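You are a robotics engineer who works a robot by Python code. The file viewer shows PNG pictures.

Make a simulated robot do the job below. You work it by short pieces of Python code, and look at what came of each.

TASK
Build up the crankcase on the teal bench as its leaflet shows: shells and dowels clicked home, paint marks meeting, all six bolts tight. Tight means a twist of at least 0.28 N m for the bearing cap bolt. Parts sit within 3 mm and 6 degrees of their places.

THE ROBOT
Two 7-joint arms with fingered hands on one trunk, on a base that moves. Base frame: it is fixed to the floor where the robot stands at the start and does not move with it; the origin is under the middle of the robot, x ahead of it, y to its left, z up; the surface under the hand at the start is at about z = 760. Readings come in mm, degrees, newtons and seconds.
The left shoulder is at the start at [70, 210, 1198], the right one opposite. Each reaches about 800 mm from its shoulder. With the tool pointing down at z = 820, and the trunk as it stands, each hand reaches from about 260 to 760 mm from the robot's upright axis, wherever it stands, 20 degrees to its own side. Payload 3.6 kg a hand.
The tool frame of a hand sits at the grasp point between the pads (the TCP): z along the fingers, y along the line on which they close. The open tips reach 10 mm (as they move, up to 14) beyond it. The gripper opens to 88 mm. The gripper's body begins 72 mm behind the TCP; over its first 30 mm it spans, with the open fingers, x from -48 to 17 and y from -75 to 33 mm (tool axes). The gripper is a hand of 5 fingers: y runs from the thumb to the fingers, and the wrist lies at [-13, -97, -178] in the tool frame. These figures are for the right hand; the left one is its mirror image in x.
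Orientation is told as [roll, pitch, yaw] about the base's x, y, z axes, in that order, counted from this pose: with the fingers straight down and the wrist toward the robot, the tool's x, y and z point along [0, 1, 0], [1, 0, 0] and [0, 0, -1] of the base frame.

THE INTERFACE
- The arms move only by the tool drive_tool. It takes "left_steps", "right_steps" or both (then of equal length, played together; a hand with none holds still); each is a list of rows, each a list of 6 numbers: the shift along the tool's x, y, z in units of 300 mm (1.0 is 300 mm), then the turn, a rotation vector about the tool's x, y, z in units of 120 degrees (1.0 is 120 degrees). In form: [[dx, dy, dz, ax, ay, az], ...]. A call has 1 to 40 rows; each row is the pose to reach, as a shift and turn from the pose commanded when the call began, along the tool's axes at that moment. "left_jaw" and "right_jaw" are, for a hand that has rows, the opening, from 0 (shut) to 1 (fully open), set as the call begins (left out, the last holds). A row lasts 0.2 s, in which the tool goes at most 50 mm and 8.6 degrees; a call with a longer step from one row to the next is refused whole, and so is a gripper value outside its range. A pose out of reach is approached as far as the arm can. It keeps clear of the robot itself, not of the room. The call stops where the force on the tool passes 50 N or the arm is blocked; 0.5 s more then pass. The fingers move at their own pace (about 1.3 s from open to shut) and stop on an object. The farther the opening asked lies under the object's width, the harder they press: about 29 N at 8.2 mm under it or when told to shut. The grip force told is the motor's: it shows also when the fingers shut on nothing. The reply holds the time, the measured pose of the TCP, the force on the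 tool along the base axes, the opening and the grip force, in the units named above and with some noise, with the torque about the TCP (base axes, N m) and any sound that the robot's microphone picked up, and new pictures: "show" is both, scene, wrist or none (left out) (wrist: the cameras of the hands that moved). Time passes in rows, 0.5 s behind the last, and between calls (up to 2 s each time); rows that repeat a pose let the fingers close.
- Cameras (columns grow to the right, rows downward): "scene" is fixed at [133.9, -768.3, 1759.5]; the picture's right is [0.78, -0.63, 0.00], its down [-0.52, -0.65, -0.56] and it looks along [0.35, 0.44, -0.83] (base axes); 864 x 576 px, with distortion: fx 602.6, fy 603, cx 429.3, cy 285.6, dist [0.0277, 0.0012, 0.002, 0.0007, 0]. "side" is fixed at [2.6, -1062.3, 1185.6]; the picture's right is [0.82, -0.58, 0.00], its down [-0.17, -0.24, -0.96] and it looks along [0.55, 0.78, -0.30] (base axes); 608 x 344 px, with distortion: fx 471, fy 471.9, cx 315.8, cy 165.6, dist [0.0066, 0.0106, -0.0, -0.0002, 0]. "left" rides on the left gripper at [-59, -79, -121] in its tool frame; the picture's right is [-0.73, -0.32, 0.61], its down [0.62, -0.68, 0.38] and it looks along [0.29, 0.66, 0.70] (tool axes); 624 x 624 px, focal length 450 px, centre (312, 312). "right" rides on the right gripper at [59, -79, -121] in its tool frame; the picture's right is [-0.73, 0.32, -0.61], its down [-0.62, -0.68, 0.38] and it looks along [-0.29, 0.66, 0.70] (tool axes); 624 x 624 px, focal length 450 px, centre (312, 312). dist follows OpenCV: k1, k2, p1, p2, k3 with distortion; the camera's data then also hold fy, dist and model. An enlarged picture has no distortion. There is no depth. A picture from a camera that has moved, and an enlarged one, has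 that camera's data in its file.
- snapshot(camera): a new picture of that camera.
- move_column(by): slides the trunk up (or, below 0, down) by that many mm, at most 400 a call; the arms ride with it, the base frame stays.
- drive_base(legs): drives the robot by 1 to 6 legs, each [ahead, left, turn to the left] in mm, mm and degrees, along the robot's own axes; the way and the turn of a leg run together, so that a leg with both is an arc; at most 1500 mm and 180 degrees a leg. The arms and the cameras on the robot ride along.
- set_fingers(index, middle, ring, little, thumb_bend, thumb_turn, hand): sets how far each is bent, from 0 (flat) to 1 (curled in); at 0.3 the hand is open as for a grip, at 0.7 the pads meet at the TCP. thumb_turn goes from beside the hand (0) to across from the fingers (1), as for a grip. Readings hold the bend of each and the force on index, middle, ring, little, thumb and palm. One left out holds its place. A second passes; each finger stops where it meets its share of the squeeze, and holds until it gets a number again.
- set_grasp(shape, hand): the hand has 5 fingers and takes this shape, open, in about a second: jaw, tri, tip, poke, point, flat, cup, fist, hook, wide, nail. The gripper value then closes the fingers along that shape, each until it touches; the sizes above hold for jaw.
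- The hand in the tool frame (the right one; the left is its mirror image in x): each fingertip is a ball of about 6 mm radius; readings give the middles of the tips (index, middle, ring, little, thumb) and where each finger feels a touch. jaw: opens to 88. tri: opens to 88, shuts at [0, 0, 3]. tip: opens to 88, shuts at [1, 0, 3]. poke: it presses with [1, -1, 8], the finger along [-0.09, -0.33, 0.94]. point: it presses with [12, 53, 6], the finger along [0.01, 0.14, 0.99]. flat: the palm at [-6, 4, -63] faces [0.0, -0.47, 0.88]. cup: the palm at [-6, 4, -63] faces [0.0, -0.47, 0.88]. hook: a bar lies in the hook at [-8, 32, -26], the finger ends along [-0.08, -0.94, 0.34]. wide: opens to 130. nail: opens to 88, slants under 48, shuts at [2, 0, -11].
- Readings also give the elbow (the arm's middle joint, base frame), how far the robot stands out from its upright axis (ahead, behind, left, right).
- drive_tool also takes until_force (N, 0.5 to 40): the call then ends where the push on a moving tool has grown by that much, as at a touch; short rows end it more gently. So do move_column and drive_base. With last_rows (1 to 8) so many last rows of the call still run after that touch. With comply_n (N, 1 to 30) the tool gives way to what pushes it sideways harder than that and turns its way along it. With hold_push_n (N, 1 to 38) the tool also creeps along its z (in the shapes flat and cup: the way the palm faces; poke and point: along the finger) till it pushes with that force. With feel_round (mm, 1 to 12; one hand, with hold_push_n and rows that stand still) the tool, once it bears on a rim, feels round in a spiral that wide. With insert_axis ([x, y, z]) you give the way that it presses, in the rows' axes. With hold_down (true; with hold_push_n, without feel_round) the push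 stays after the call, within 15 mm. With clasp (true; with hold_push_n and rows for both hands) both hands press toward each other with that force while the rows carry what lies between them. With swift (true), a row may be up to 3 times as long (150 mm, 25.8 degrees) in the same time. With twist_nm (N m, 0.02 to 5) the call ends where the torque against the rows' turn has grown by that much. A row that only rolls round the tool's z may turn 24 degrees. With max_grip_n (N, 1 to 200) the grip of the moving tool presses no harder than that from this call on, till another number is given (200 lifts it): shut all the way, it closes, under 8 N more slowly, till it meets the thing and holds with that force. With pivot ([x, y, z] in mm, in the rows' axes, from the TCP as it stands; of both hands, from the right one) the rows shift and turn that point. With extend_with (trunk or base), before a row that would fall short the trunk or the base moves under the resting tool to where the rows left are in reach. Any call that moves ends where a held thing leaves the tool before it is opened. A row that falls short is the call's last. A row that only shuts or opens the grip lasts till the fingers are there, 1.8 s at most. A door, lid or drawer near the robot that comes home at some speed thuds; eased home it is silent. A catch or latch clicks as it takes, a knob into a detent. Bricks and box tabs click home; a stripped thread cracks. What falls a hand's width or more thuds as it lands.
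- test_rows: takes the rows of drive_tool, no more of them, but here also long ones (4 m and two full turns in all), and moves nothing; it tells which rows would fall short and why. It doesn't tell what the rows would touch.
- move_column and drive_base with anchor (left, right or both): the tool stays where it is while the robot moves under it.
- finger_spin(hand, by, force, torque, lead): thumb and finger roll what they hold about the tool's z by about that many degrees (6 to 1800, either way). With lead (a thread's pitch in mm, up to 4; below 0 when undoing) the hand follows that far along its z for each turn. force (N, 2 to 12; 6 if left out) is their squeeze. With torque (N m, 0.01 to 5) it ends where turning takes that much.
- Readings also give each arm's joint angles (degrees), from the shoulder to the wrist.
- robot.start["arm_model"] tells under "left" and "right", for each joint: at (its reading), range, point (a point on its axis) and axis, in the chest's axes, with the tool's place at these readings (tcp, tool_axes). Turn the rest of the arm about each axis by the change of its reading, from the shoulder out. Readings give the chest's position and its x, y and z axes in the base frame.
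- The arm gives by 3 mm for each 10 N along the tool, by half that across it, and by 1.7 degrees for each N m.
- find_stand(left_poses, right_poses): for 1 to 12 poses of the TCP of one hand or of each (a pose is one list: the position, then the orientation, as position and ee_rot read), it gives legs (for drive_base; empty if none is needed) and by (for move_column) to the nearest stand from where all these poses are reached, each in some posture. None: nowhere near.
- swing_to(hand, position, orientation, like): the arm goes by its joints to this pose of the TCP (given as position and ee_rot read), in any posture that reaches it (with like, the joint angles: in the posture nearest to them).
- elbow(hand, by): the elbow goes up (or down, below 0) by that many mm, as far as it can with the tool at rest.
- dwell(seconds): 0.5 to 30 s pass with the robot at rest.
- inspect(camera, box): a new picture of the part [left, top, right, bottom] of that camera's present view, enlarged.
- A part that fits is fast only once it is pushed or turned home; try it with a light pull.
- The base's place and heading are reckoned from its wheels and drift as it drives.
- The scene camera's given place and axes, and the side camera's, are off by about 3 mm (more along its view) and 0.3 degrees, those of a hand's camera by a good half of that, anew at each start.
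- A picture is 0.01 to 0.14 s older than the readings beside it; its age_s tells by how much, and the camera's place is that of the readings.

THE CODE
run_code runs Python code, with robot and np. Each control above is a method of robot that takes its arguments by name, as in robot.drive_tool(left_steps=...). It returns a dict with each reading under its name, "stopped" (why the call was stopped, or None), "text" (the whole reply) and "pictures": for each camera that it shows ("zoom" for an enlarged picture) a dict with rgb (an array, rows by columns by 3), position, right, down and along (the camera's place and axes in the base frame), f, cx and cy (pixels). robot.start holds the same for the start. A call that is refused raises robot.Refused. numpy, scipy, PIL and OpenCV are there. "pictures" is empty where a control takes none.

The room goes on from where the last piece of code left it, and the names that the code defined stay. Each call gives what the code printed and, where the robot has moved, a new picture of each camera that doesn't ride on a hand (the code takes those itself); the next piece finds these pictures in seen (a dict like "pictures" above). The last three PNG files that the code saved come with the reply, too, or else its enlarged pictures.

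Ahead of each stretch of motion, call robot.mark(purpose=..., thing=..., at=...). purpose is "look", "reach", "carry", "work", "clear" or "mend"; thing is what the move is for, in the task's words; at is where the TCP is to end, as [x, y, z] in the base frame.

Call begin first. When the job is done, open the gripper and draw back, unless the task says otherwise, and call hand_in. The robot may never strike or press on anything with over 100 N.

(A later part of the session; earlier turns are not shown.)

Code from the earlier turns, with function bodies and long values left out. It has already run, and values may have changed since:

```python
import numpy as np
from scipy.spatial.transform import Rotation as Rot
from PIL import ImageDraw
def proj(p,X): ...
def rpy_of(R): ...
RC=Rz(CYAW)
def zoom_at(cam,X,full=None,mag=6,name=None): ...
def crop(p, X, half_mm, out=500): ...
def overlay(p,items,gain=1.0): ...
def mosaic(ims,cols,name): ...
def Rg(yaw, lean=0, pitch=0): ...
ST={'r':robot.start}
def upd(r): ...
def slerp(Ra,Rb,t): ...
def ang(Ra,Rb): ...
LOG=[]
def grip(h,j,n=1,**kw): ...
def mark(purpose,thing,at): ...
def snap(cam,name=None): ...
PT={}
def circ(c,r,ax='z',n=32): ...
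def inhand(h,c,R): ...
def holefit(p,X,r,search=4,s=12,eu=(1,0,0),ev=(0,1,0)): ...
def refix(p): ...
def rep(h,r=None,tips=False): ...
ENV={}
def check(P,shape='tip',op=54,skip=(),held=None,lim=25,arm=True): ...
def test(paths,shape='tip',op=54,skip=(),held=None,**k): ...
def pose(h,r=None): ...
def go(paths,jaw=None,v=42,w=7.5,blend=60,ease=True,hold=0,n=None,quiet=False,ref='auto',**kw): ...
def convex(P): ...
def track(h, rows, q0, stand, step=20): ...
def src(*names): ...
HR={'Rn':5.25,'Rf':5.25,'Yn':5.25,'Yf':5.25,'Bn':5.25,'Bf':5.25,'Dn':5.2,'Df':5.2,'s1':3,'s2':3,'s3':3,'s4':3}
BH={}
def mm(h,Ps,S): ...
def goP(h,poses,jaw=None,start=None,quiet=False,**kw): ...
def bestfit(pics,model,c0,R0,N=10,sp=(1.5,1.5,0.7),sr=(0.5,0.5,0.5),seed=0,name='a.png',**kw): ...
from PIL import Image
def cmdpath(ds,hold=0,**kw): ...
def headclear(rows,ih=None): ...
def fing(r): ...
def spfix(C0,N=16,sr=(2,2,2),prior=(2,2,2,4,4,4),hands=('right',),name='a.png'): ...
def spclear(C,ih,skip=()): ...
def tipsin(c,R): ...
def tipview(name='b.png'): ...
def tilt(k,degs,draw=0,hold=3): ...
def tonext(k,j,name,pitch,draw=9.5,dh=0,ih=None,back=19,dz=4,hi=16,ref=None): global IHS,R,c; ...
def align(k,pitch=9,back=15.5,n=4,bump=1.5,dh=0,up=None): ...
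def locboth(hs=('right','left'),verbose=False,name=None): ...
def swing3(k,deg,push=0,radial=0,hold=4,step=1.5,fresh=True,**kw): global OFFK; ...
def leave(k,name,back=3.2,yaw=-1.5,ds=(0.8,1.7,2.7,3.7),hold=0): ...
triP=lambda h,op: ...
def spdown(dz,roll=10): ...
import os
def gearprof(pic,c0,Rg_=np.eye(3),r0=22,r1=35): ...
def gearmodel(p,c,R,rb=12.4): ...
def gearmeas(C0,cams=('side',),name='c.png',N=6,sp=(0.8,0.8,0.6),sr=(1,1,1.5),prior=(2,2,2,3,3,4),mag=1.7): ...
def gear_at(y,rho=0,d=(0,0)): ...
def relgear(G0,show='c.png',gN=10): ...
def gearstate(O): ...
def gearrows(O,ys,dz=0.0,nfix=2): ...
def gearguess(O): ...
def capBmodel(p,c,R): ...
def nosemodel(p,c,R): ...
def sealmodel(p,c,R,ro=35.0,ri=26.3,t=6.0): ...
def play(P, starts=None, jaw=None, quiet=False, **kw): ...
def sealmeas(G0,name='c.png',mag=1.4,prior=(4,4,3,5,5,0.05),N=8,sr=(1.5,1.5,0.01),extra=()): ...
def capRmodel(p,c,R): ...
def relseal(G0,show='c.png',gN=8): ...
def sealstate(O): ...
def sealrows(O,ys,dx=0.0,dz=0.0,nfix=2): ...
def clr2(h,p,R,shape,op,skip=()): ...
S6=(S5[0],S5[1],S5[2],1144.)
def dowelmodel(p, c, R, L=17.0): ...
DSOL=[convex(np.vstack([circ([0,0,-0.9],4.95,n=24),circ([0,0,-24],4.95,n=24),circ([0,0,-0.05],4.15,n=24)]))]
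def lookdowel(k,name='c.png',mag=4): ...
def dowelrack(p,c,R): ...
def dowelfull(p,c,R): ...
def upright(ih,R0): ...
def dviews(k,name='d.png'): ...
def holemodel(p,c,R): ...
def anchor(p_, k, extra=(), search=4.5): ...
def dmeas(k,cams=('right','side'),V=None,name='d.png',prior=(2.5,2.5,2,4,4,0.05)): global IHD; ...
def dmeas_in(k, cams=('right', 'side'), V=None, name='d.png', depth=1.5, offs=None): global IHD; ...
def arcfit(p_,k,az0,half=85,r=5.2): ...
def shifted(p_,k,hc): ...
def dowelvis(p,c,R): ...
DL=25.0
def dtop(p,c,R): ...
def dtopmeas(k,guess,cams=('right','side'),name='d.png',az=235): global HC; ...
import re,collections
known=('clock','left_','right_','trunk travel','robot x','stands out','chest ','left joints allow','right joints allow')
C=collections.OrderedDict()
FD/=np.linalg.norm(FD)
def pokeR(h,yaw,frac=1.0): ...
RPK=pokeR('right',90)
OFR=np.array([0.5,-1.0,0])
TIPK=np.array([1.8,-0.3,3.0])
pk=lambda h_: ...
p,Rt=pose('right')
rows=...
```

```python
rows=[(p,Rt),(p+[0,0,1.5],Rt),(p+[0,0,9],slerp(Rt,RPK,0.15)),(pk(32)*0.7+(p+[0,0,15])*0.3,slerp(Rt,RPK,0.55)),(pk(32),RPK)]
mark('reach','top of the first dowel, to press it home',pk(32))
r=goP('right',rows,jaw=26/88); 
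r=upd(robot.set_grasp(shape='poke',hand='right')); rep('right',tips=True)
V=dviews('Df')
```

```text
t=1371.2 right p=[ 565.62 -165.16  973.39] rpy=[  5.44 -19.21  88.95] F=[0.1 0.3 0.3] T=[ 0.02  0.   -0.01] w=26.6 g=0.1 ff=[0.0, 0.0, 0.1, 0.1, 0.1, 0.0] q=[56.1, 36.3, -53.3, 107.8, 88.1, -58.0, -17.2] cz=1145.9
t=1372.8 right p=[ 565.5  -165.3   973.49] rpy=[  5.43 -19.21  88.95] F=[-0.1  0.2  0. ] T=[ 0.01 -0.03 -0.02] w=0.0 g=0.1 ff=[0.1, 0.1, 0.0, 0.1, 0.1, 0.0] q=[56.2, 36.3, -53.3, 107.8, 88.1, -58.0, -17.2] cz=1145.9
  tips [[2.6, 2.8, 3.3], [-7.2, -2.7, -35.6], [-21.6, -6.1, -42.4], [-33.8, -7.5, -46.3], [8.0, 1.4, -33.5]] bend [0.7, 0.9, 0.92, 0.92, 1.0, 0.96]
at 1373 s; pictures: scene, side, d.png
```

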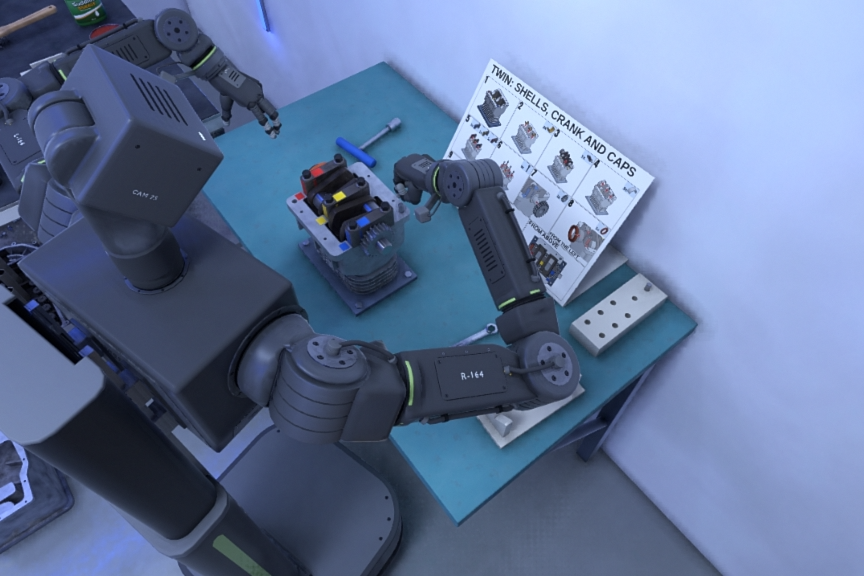

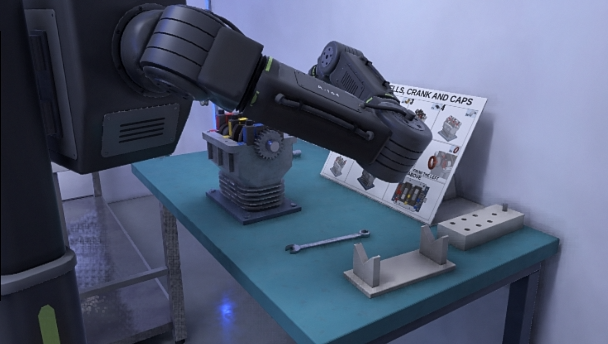

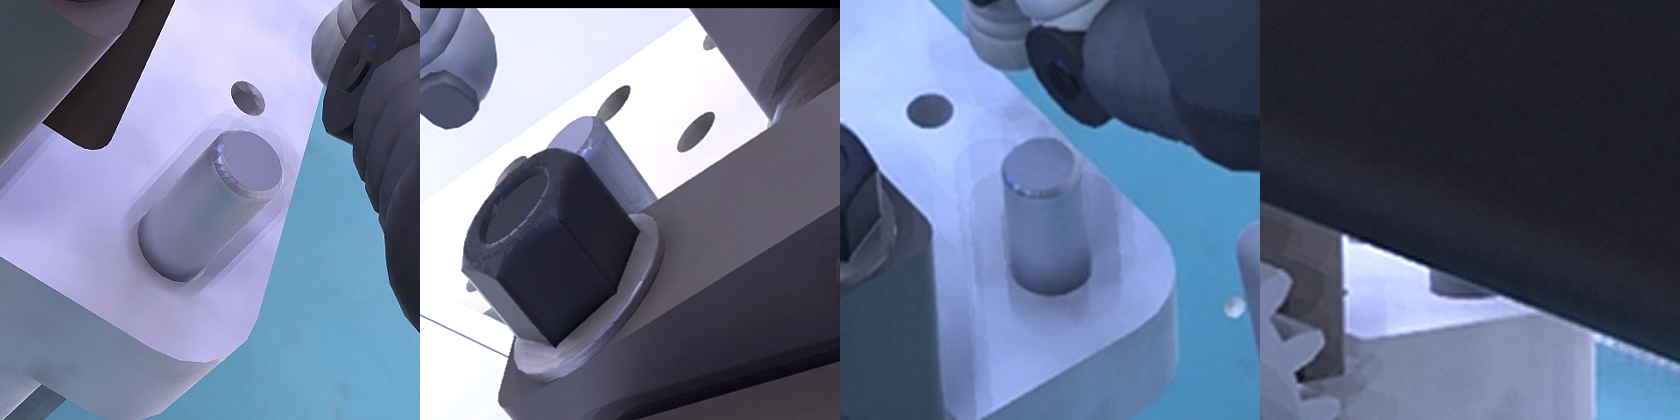

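```python
a6=refix(zoom_at('right',PT['Df'],snap('right'),6)); HC=arcfit(a6,'Df',245,75,r=5.25); os.remove('c.png')
X4,q4,_=holefit(V['right'],PT['s4'],HR['s4'],3); print((X4-PT['s4']).round(2),q4)
OFR=HC-PT['Df']; TIPK=np.array([2.0,0.8,3.0])
p,Rt=pose('right'); print(pk(32)-p)
mark('work','press the first dowel home',pk(12))
rows=[(pk(h_),RPK) for h_ in (27,23,21,19.5,18,16.5,15,13.5,12,10.5,9,7.5)]
r=goP('right',rows,until_force=12); rep('right',tips=True); print([l for l in r['text'].split('\n') if 'touch' in l]); print('finger end at',(pose('right')[0]-pk(0))[2])
V=dviews('Df')
```

```text
scores [0.15, 0.15, 0.15, 0.15, 0.15, 0.13]
hole [0.98 0.64 0.  ] 0.42
[0.45 1.9  0.  ] 14.967620732944473
[-0.17 -0.87 -0.24]
t=1375.4 right p=[ 564.53 -167.49  953.14] rpy=[  5.37 -19.36  89.39] F=[-0.8  0.5 10.1] T=[0.04 0.06 0.04] w=0.0 g=0.2 ff=[9.5, 0.0, 0.1, 0.0, 0.2, 0.0] q=[53.8, 36.4, -53.8, 106.9, 88.0, -56.6, -20.2] cz=1145.8
   >> heard: snap
t=1375.4 right p=[ 564.53 -167.49  953.14] rpy=[  5.37 -19.36  89.39] F=[-0.8  0.5 10.1] T=[0.04 0.06 0.04] w=0.0 g=0.2 ff=[9.5, 0.0, 0.1, 0.0, 0.2, 0.0] q=[53.8, 36.4, -53.8, 106.9, 88.0, -56.6, -20.2] cz=1145.8
  tips [[1.8, 0.9, 1.7], [-6.6, -3.7, -38.7], [-21.5, -5.8, -46.1], [-31.8, -7.3, -51.7], [4.8, -2.6, -35.1]] bend [0.71, 0.93, 0.95, 0.96, 1.0, 1.0]
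   >> heard: snap
['right_touch: [[0.7, -0.2, 6.3], -, -, -, -]']
finger end at 11.895986272926052
at 1375 s; pictures: scene, side, d.png
```

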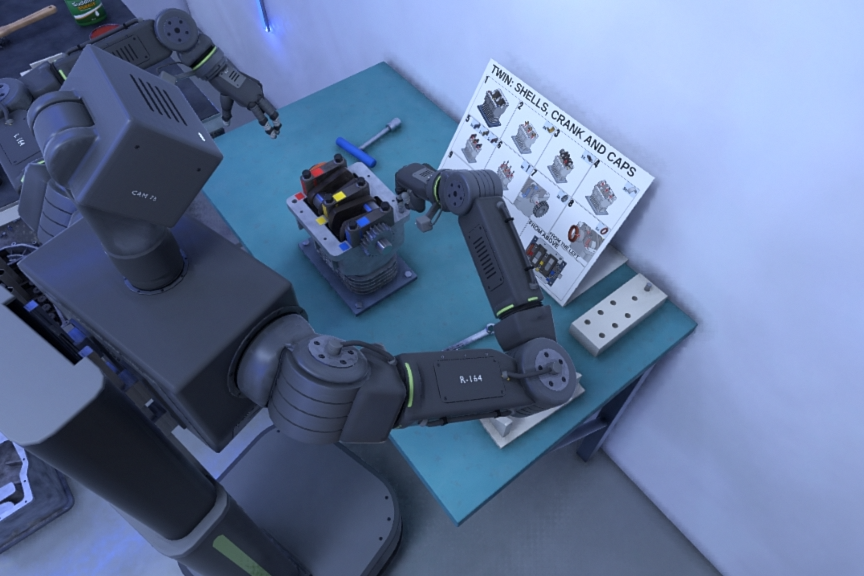

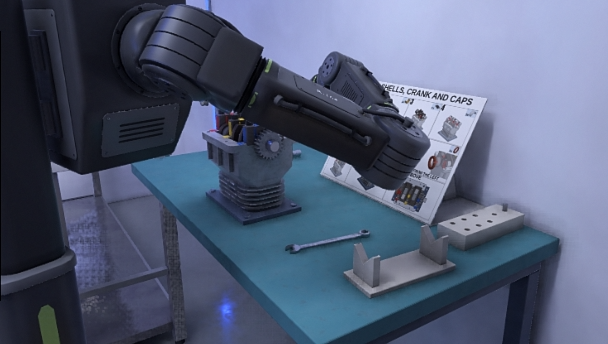

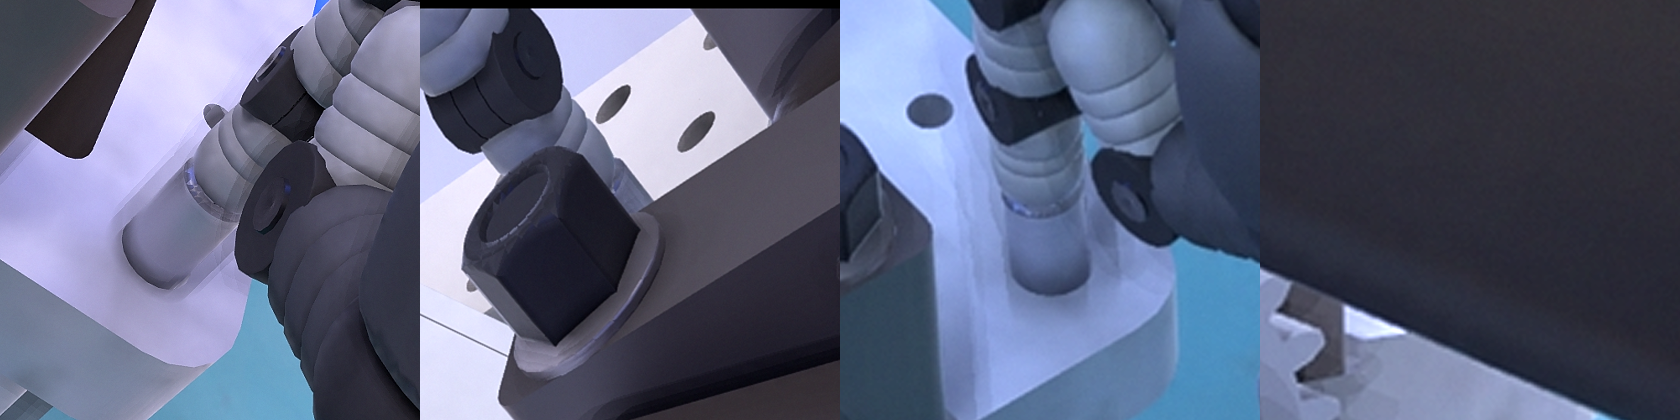

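```python
ENV.pop('bD1',None); ENV['dowF']=(PT['Df']+[0,0,6.5],np.eye(3),np.array([5,5,6.5]))
LN=-24; Y2=25; R2=Rg(Y2,LN); GP=np.array([1.4,0.6,3.0])
for yaw in (90,100,110):
    R_=Rg(yaw,LN,0); p_=PT['Dn']+[0,0,17-4.2]-R_@GP
    print(yaw,round(mm('right',[(p_,R_),(p_+[0,0,50],R_)],S6)),clr2('right',p_,R_,'tip',24,('flange','body')))
g2=BH['D2']+[2.0,-1.0,-4.2]; pick2=g2-R2@GP
print(mm('right',[(pick2,R2)],S6),clr2('right',pick2,R2,'tip',24,('bD2',)))
W2=pick2+[-62,-22,52]
p,Rt=pose('right')
path=[(p+[0,0,30],Rt),(np.array([640,-330,985.]),slerp(Rt,R2,0.4)),(np.array([745,-510,925.]),slerp(Rt,R2,0.85)),(W2,R2)]
P=test({'right':path},shape='poke',op=0,skip=('dowF','flange'))
v,Q=track('right',P['right'],ST['r']['right_joint angles'],S6); print(v,Q[-1].round()); print(clr2('right',W2,R2,'tip',88))
```

```text
90 21 [(8.0, 'hRn', (-38, 0, -33)), (13.0, 'crankin', (0, -18, 3))]
100 26 [(8.1, 'hRn', (-38, 0, -33)), (9.7, 'crankin', (0, -18, 3))]
110 29 [(6.6, 'crankin', (0, -18, 3)), (8.6, 'hRn', (-38, 0, -33))]
43.48250336140936 [(5.7, 'rack', (0, -18, 3)), (11.6, 'wall', (-38, 27, -33))]
15 rows: ['every row is in reach']
right hand clearance {'crankin': (18.8, 0, (1, 0, 3)), 'capB': (19.6, 0, (1, 0, 3)), 'hBf': (24.2, 0, (1, 0, 3))} 
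   arm (min,max over elbow, row) {} 
   margins [36, 33, 31, 29, 28, 28, 29, 31, 33, 35, 35, 36, 38, 38, 39]
28.043007224646036 [ 70.  59. -81.  77.  48. -48.  16.]
[(42.0, 'bD2', (0, 50, 3)), (52.6, 'leaflet', (6, 18, -68))]
at 1375 s; pictures: scene, side
```

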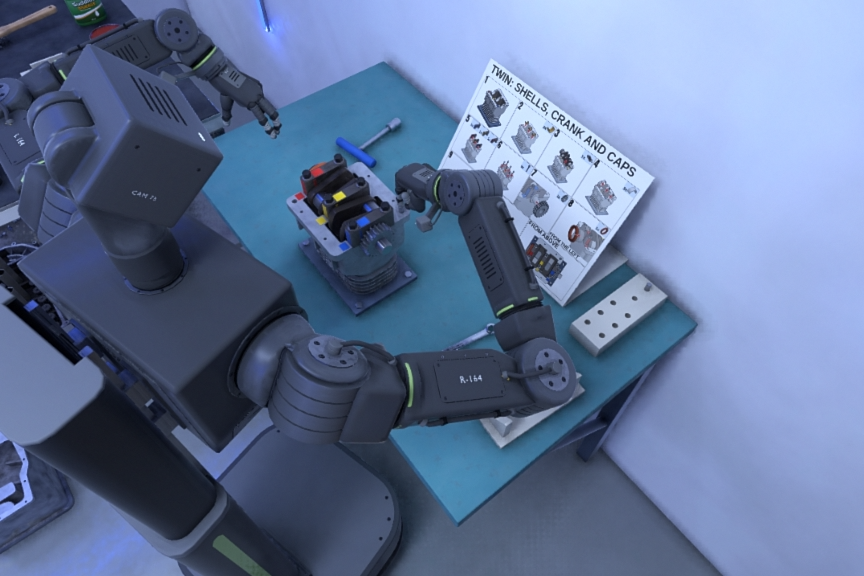

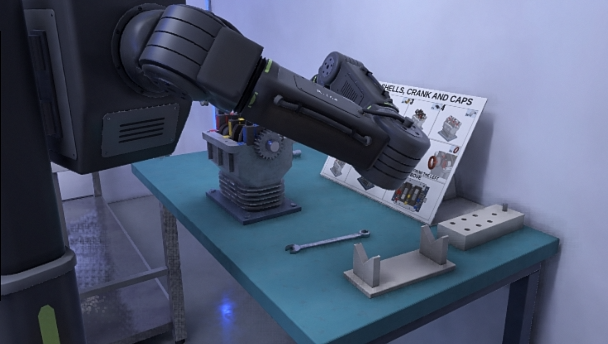

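```python
mark('reach','second dowel',pick2)
r=go({'right':path},v=42)
r=upd(robot.set_grasp(shape='tip',hand='right'))
s6=zoom_at('side',PT['Df'],None,6); sc6=zoom_at('scene',PT['Df'],None,6)
X4,q4,_=holefit(sc6,PT['s4'],HR['s4'],3); psc=shifted(sc6,'s4',X4); ps=shifted(s6,'Df',PT['Df']+[0.01,0.16,0])
def m(p,c,R): return dowelmodel(p,c,R,11)
c,R,s,n=bestfit([psc,ps],m,PT['Df']+[0,0,13],np.eye(3),N=12,sp=(0.3,0.3,1.2),sr=(1,1,0.01),prior=(0.4,0.4,3,2,2,0.05),hands=(),piv=(0,0,-13),name=None,win=(1.2,0.8,0.5,0.3),step=0.4)
print(round(s,2),n,((c-PT['Df'])@RC).round(2),np.degrees(R[:2,2]).round(1))
mosaic([overlay(crop(p_,PT['Df']+[0,0,8],17,500),[(m(p_,c,R)[0],c,R)],1.5) for p_ in (psc,ps)],2,'d.png')
cD,z=lookdowel('D2',mag=5)
for LN_,Y_ in((-24,25),(-22,20),(-22,17),(-20,18)):
    R_=Rg(Y_,LN_); print(LN_,Y_,round(mm('right',[(g2-R_@GP,R_)],S6)),clr2('right',g2-R_@GP,R_,'tip',24,('bD2','rack')))
```

```text
t=1379.6 right p=[ 823.29 -545.65  860.15] rpy=[-24.14   0.05  25.12] F=[ 0.3  0.5 -0.4] T=[ 0.   -0.03 -0.02] w=0.0 g=0.0 ff=[0.1, 0.0, 0.0, 0.1, 0.1, 0.0] q=[52.5, 54.7, -53.7, 78.2, 40.9, -55.5, 6.9] cz=1145.2
   err [ 1.17 -0.31 -0.36] 0.19 meas-cmd [ 1.59 -0.4  -0.48] 0.25 rows 15
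scores [0.52, 0.52, 0.52, 0.51, 0.51, 0.51]
0.53 [(134, 194), (58, 162)] [-0.36  0.89 13.71] [-1.1  1.8]
scores [0.73, 0.73, 0.73, 0.73, 0.73, 0.73]
D2 seen [ 886.4  -523.79  809.4 ] d [ 3.75 -1.76  0.  ] score 0.73 [(89, 112)] in tool [14.34 66.35 49.21]
-24 25 43 [(11.6, 'wall', (-38, 27, -33)), (26.3, 'leaflet', (-13, -48, -113))]
-22 20 42 [(11.8, 'wall', (-38, 27, -33)), (24.9, 'leaflet', (-13, -48, -113))]
-22 17 41 [(12.5, 'wall', (-38, 27, -33)), (21.9, 'leaflet', (-13, -48, -113))]
-20 18 40 [(11.7, 'wall', (-38, 27, -33)), (25.1, 'leaflet', (62, -87, -129))]
at 1380 s; pictures: scene, side, d.png, c.png
```

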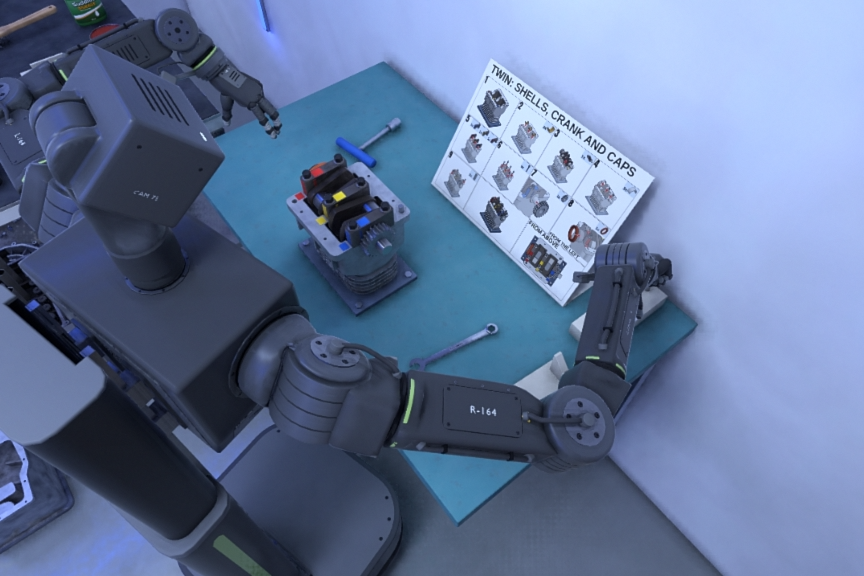

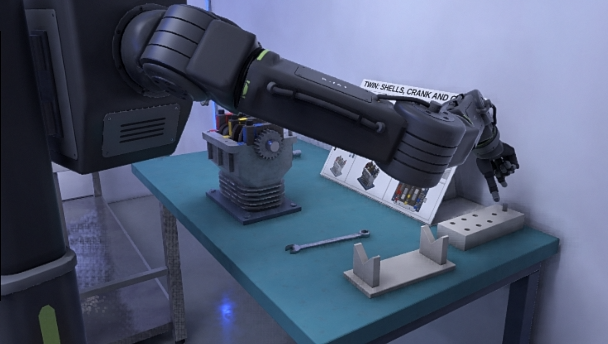

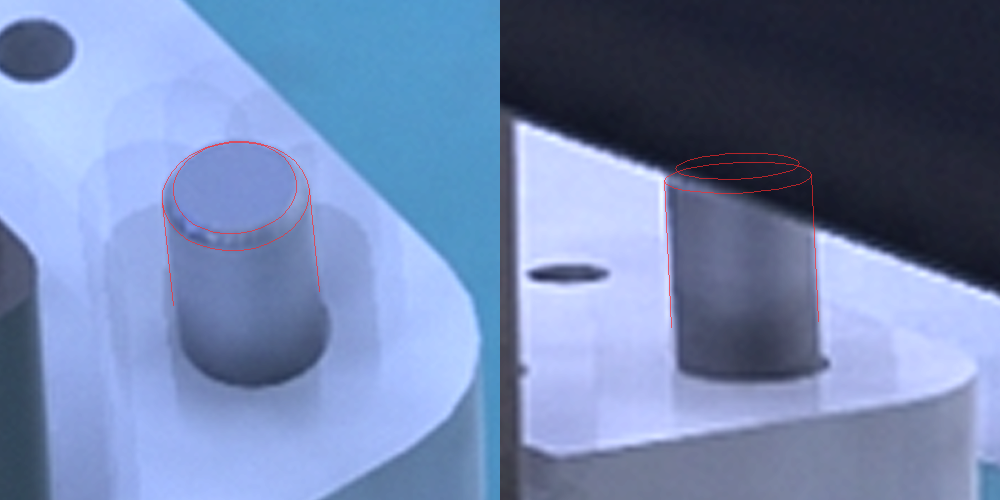

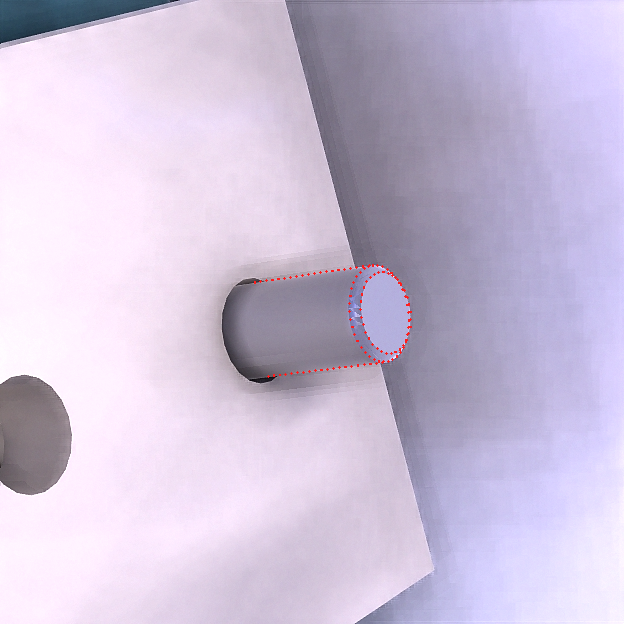

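```python
LN=-23; Y2=22; R2=Rg(Y2,LN)
g2=BH['D2']+[2.6,-1.2,-4.2]; pick2=g2-R2@GP; hov2=pick2+[0,0,26]
r=go({'right':[(hov2+[-14,-5,12],R2),(hov2,R2)]},jaw={'right':24/88},n=6); rep('right',tips=True)
cD,z=lookdowel('D2',mag=4)
b=zoom_at('side',BH['D2']+[0,0,15],None,6)
def sidecheck(b,cD,name='d.png'):
    p,Rt=pose('right'); T=np.array(ST['r']['right_fingertips']); th=p+Rt@T[4]; ix=p+Rt@T[0]
    q=crop(b,cD+[0,0,10],32,700); im=Image.fromarray(np.clip(q['rgb']*1.5,0,255).astype(np.uint8)); d=ImageDraw.Draw(im)
    for X,rr,col in((th,6.3,(255,0,0)),(ix,6.3,(0,255,0))):
        u,v=proj(q,X)[0]; k=q['f']/((X-q['position'])@q['along']); d.ellipse([u-rr*k,v-rr*k,u+rr*k,v+rr*k],outline=col)
    d.line([tuple(x) for x in proj(q,cD+circ([0,0,0],4.2))],fill=(255,255,0)); im.save(name); print('px/mm',k)
sidecheck(b,cD)
```

```text
t=1382.2 right p=[ 884.92 -523.43  834.15] rpy=[-22.88  -0.09  22.09] F=[ 0.  -0.2 -0.8] T=[ 0.01 -0.01 -0.01] w=23.5 g=0.0 ff=[0.0, 0.0, 0.0, 0.0, 0.0, 0.1] q=[60.0, 38.6, -54.3, 50.7, 40.1, -49.2, -0.9] cz=1145.2
   err [ 0.19  0.13 -0.36] 0.18 meas-cmd [ 0.25  0.18 -0.49] 0.25 rows 6
t=1382.2 right p=[ 884.92 -523.43  834.15] rpy=[-22.88  -0.09  22.09] F=[ 0.  -0.2 -0.8] T=[ 0.01 -0.01 -0.01] w=23.5 g=0.0 ff=[0.0, 0.0, 0.0, 0.0, 0.0, 0.1] q=[60.0, 38.6, -54.3, 50.7, 40.1, -49.2, -0.9] cz=1145.2
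  tips [[0.2, 18.5, 2.8], [-6.8, -3.1, -39.6], [-21.5, -5.8, -46.1], [-31.0, -6.7, -51.8], [-0.3, -17.5, 3.1]] bend [0.59, 0.93, 0.95, 0.96, 0.6, 1.0]
scores [0.73, 0.73, 0.73, 0.73, 0.73, 0.73]
D2 seen [ 884.96 -524.43  809.41] d [ 2.32 -2.4   0.01] score 0.73 [(89, 112)] in tool [ 8.75 -0.38 23.16]
px/mm 10.814016574085123
at 1382 s; pictures: scene, side, c.png, d.png
```

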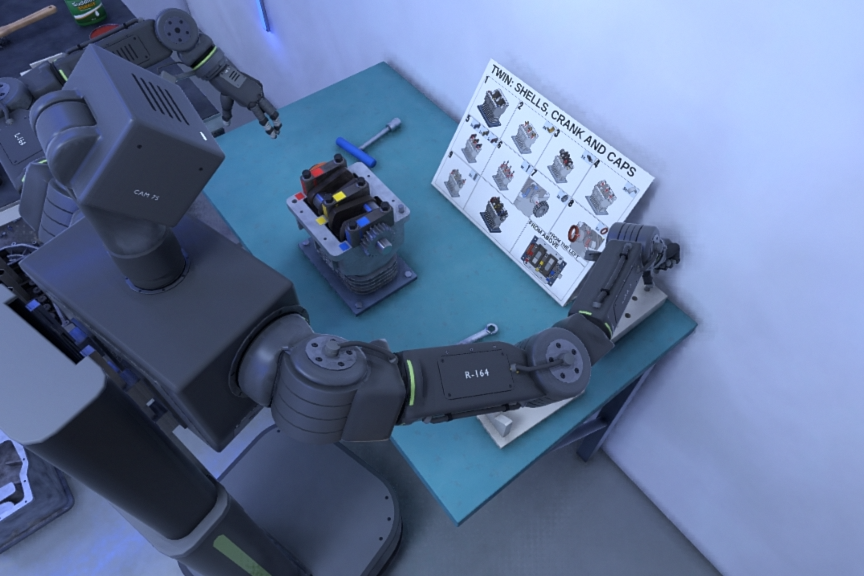

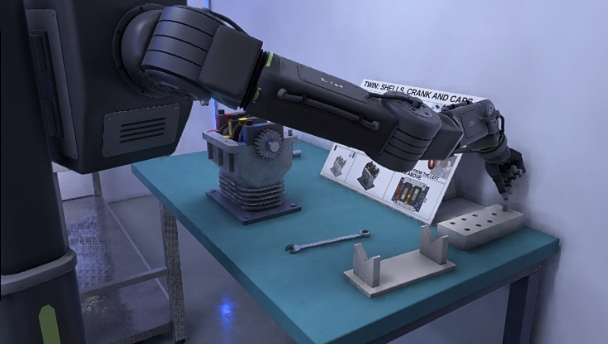

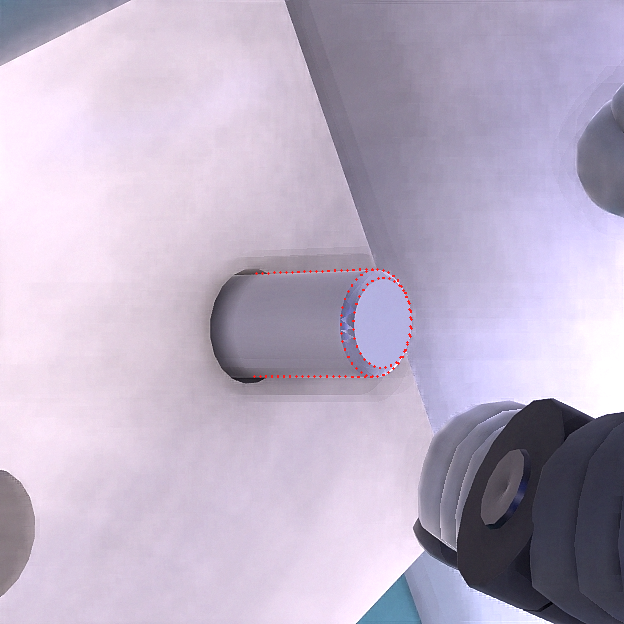

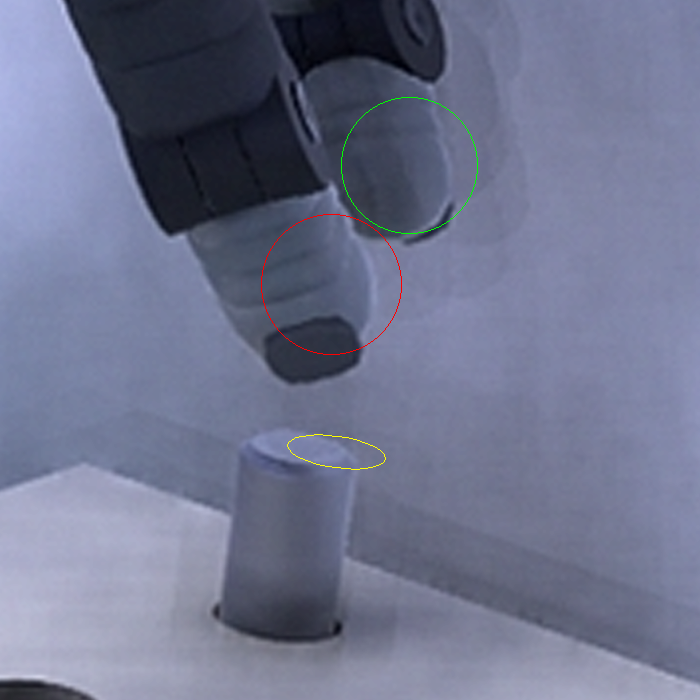

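```python
vr=cD-z['position']; vr/=np.linalg.norm(vr); cD2=cD+vr*(0.8/vr[2]); print(cD2)
p,Rt=pose('right'); tgt=cD2+[0,0,-4.4]-R2@np.array([1.0,0.3,3.0]); d=tgt-p; print(d)
rows=[(p+d*[min(1,2*s),min(1,2*s),s],R2) for s in (0.25,0.6,0.87,1.0)]
r=goP('right',rows,until_force=3)
BH2=BH['D2'].copy(); BH['D2']=cD2.copy(); cD3,z=lookdowel('D2',mag=3.5); BH['D2']=BH2
b=zoom_at('side',BH['D2']+[0,0,5],None,6); sidecheck(b,cD3); p,Rt=pose('right'); print('grip point in tool',Rt.T@(cD3+[0,0,-4.4]-p))
```

```text
[ 884.16 -523.97  810.21]
[ -1.14  -0.42 -25.19]
t=1384.3 right p=[ 883.7  -523.12  809.33] rpy=[-22.93  -0.13  22.04] F=[ 0.6 -0.3 -0.5] T=[-0.01  0.01 -0.03] w=24.5 g=0.0 ff=[0.0, 0.0, 0.1, 0.0, 0.0, 0.1] q=[58.4, 36.9, -54.3, 47.3, 39.4, -45.7, -1.1] cz=1145.2
scores [0.8, 0.8, 0.8, 0.8, 0.8, 0.8]
D2 seen [ 881.71 -522.36  810.18] d [-2.45  1.62 -0.03] score 0.8 [(89, 102)] in tool [ 1.01 -1.56 -1.35]
px/mm 10.737482938035937
grip point in tool [ 2.72 -1.57  2.7 ]
at 1384 s; pictures: scene, side, c.png, d.png
```

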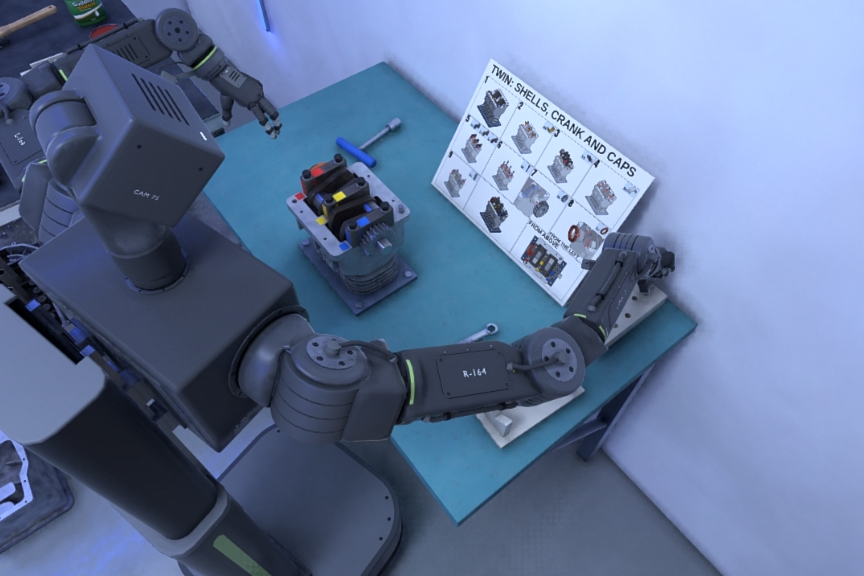

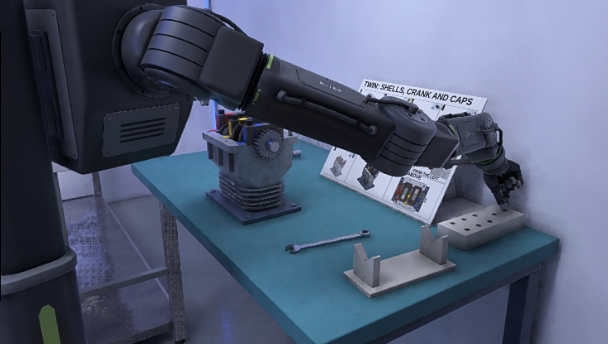

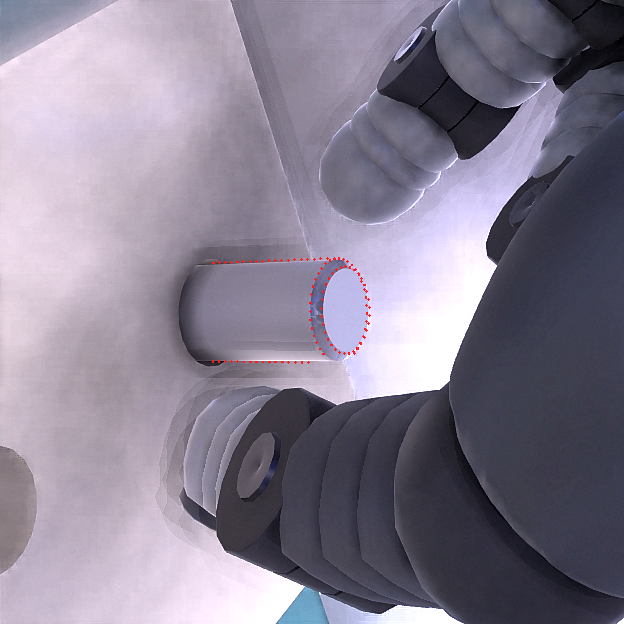

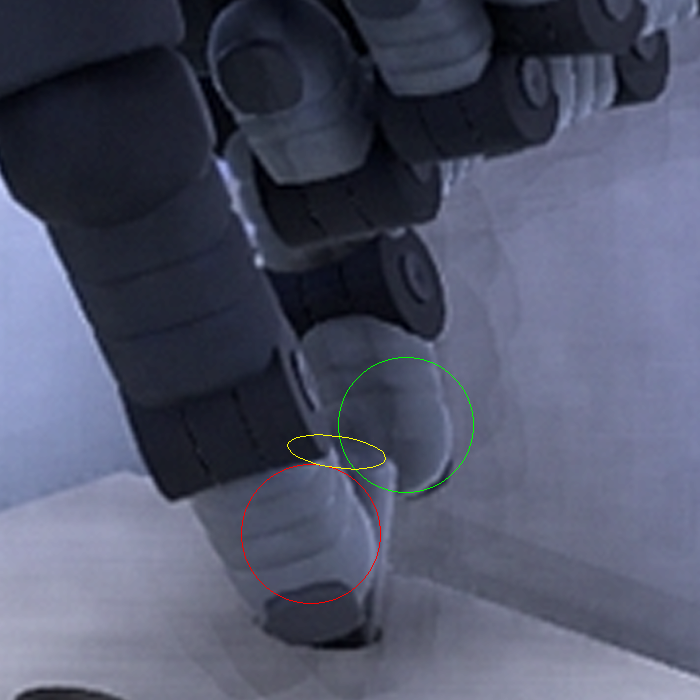

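```python
r=cmdpath([[0,0,-1.0]],hold=5,right_jaw=0.0,max_grip_n=5); rep('right',tips=True)
if r['right_finger_force']<3.5: r=grip('right',0.0,n=1)
print([l for l in r['text'].split('\n') if 'touch' in l])
z=refix(zoom_at('right',cD3-[0,0,6],snap('right'),3.5)); b=zoom_at('side',BH['D2']+[0,0,5],None,6)
mosaic([np.clip(z['rgb']*1.4,0,255).astype(np.uint8),np.clip(crop(b,cD3,25,624)['rgb']*1.5,0,255).astype(np.uint8)],2,'d.png')
```

```text
t=1386.7 right p=[ 883.18 -523.25  808.82] rpy=[-22.9   -0.14  22.07] F=[ 1.  -0.1 -0.1] T=[ 0.01 -0.01  0.01] w=5.2 g=5.2 ff=[5.3, 0.0, 0.1, 0.0, 5.2, 0.0] q=[58.4, 36.9, -54.3, 47.3, 39.3, -45.7, -1.0] cz=1145.2
  tips [[2.2, 7.8, 3.9], [-7.4, -2.4, -48.0], [-20.5, -4.9, -52.8], [-30.4, -4.5, -58.3], [-0.3, -10.4, 1.8]] bend [0.67, 0.99, 1.0, 1.0, 0.67, 1.0]
['right_touch: [[2.1, 3.5, 3.4], -, -, -, [-0.3, -4.8, 3.0]]']
at 1387 s; pictures: scene, side, d.png
```

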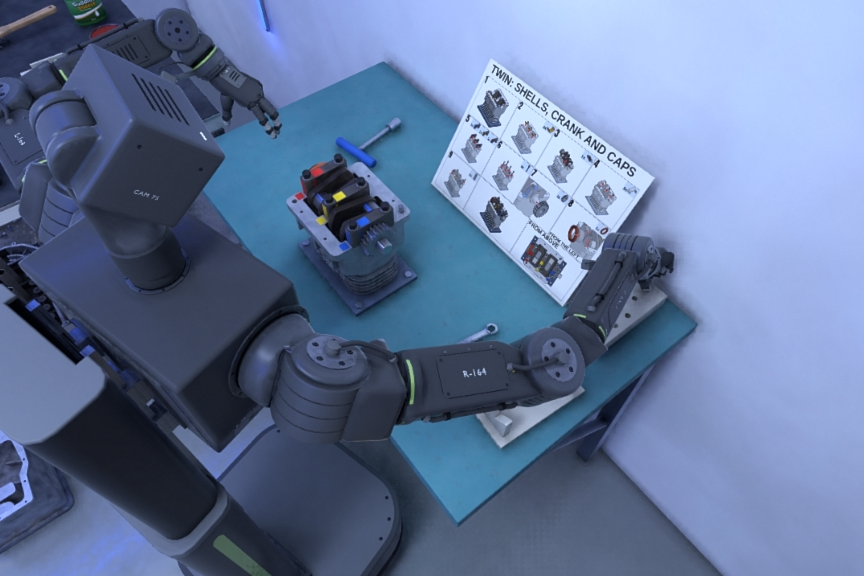

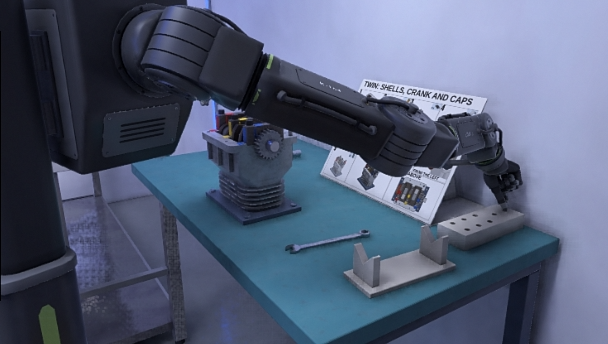

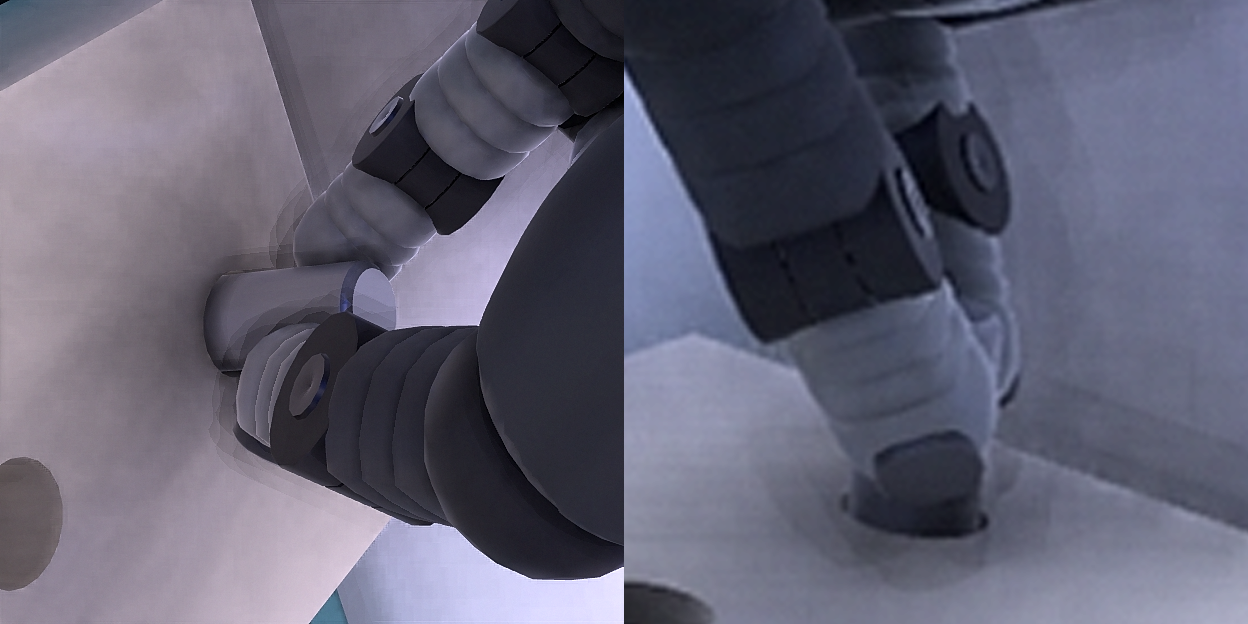

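```python
mark('carry','second dowel to its hole in the case',PT['Dn']+[0,0,28])
r=cmdpath([[0,0,z_] for z_ in (3,8,15,24,34)]); rep('right',tips=True); print([l for l in r['text'].split('\n') if 'touch' in l])
p,Rt=pose('right'); c0=p+Rt@np.array([1.2,0,3.0])+[0,0,4.0]
z=refix(zoom_at('right',c0-[0,0,12],snap('right'),3.5)); b=zoom_at('side',c0-[0,0,12],None,6); q2=dict(b); q2['position']=b['position']+b['right']*1.8
def dowelfull(p,c,R):
    cam=R.T@(p['position']-c); a=np.arctan2(cam[1],cam[0]); d=np.hypot(cam[0],cam[1]); b=np.arccos(4.9/d)
    ln=[circ([0,0,0],4.1),circ([0,0,-0.8],4.92),circ([0,0,-DL+0.8],4.92),circ([0,0,-DL],4.1)]+[np.array([[4.94*np.cos(a+s*b),4.94*np.sin(a+s*b),z] for z in(-0.8,-DL+0.8)]) for s in(1,-1)]
    return ln,DSOL
DSOL=[convex(np.vstack([circ([0,0,-0.9],4.85,n=24),circ([0,0,-24.1],4.85,n=24),circ([0,0,-0.05],4.05,n=24)]))]
c,R,s,n=bestfit([z,q2],dowelfull,c0,np.eye(3),N=16,sp=(1,1,1),sr=(3,3,0.01),prior=(2,2,2,6,6,0.05),hands=(),piv=(0,0,-4),name=None,gain=1.6)
IHD=inhand('right',c,R); print(round(s,2),n,IHD[0],'tilt world',np.degrees(R[:2,2]).round(1))
mosaic([overlay(crop(p_,c0-[0,0,12],22,600),[(dowelfull(p_,c,R)[0],c,R)],1.5) for p_ in (z,q2)],2,'d.png')
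```

```text
t=1388.2 right p=[ 884.07 -523.64  843.22] rpy=[-22.89  -0.17  22.11] F=[ 0.4  0.5 -0.3] T=[-0.04  0.02 -0.02] w=3.3 g=4.7 ff=[5.5, 0.0, 0.0, 0.0, 5.5, 0.0] q=[60.6, 39.6, -55.6, 52.1, 40.9, -49.7, 0.0] cz=1148.0
  tips [[2.2, 7.8, 3.9], [-7.4, -2.4, -48.0], [-21.1, -3.4, -54.3], [-30.4, -4.5, -58.3], [1.0, -10.3, 2.8]] bend [0.67, 0.99, 1.0, 1.0, 0.69, 1.0]
['right_touch: [[1.8, 3.6, 2.8], -, -, -, [0.2, -4.5, 3.2]]']
scores [0.42, 0.41, 0.41, 0.4, 0.4, 0.4]
0.41 [(91, 165), (45, 161)] [-0.92  0.42 -1.02] tilt world [ 2.9 -0.7]
at 1388 s; pictures: scene, side, d.png
```

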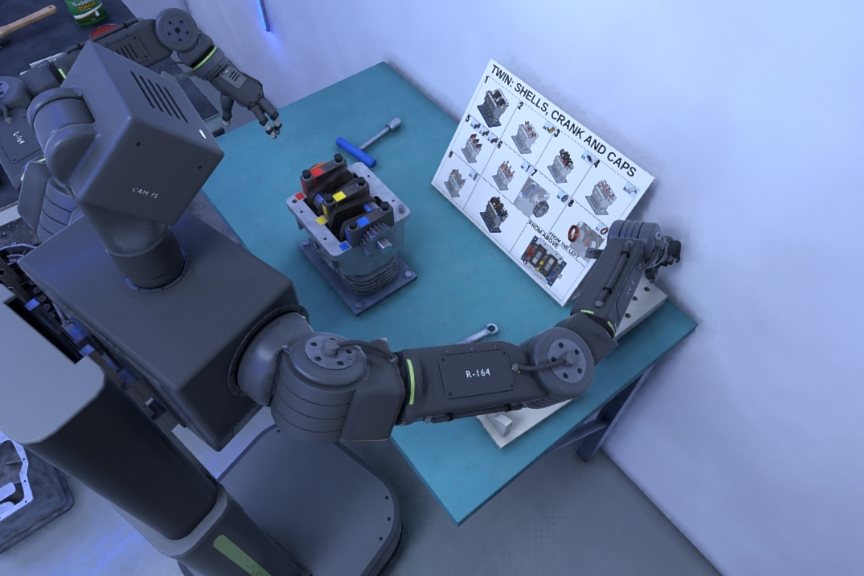

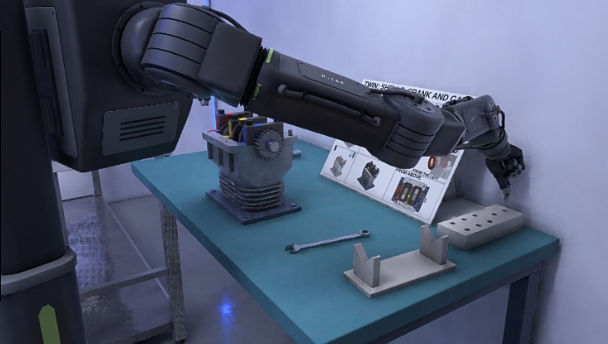

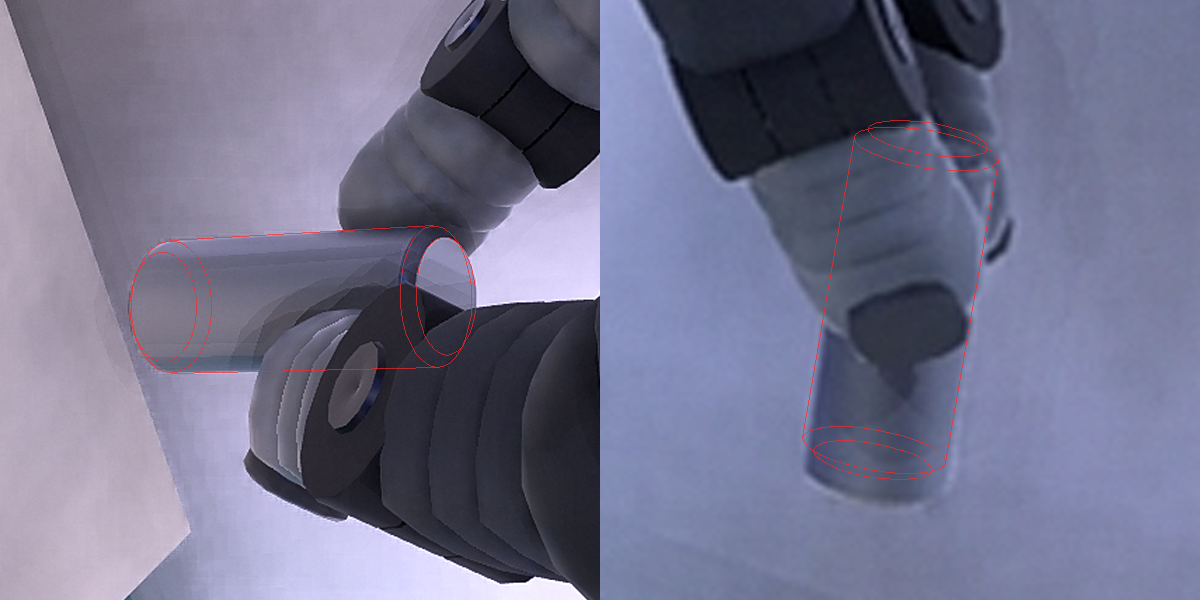

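```python
RN=upright(IHD,Rg(98,LN)); top=PT['Dn']+[0,0,DL+9.5]; hovN=top-RN@IHD[0]; print(rpy_of(RN),hovN)
path=[(np.array([835,-535,890.]),Rg(28,LN)),(np.array([690,-460,960.]),Rg(50,LN+3)),(np.array([470,-260,1005.]),Rg(88,LN+8)),(np.array([418,-90,1000.]),slerp(Rg(92,LN+6),RN,0.6)),(hovN+[0,0,10],RN),(hovN,RN)]
held={'right':np.array([list(IHD[0]-IHD[1][:,2]*z_)+[5.5] for z_ in(5,12,20)])}
P=test({'right':path},shape='tip',op=10,skip=('bD2',),held=held)
v,Q=track('right',P['right'],ST['r']['right_joint angles'],S6); print(v,Q[-1].round()); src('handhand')
```

```text
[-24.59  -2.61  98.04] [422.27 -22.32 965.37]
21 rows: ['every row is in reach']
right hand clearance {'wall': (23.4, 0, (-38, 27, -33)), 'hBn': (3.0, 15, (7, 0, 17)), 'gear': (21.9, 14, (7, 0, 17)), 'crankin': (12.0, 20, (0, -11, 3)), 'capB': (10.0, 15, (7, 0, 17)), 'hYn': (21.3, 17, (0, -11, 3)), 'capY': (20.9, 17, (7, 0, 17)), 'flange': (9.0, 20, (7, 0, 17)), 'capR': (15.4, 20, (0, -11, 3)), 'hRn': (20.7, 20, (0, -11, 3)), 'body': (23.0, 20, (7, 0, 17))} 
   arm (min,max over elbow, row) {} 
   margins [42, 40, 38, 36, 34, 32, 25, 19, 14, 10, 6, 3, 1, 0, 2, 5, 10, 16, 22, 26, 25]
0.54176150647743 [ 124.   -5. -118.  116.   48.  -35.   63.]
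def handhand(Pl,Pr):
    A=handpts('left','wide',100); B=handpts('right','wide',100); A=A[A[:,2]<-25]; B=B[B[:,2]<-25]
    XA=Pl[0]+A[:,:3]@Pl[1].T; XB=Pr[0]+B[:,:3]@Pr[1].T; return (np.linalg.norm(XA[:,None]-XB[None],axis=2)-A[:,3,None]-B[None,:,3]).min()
at 1388 s; pictures: scene, side
```

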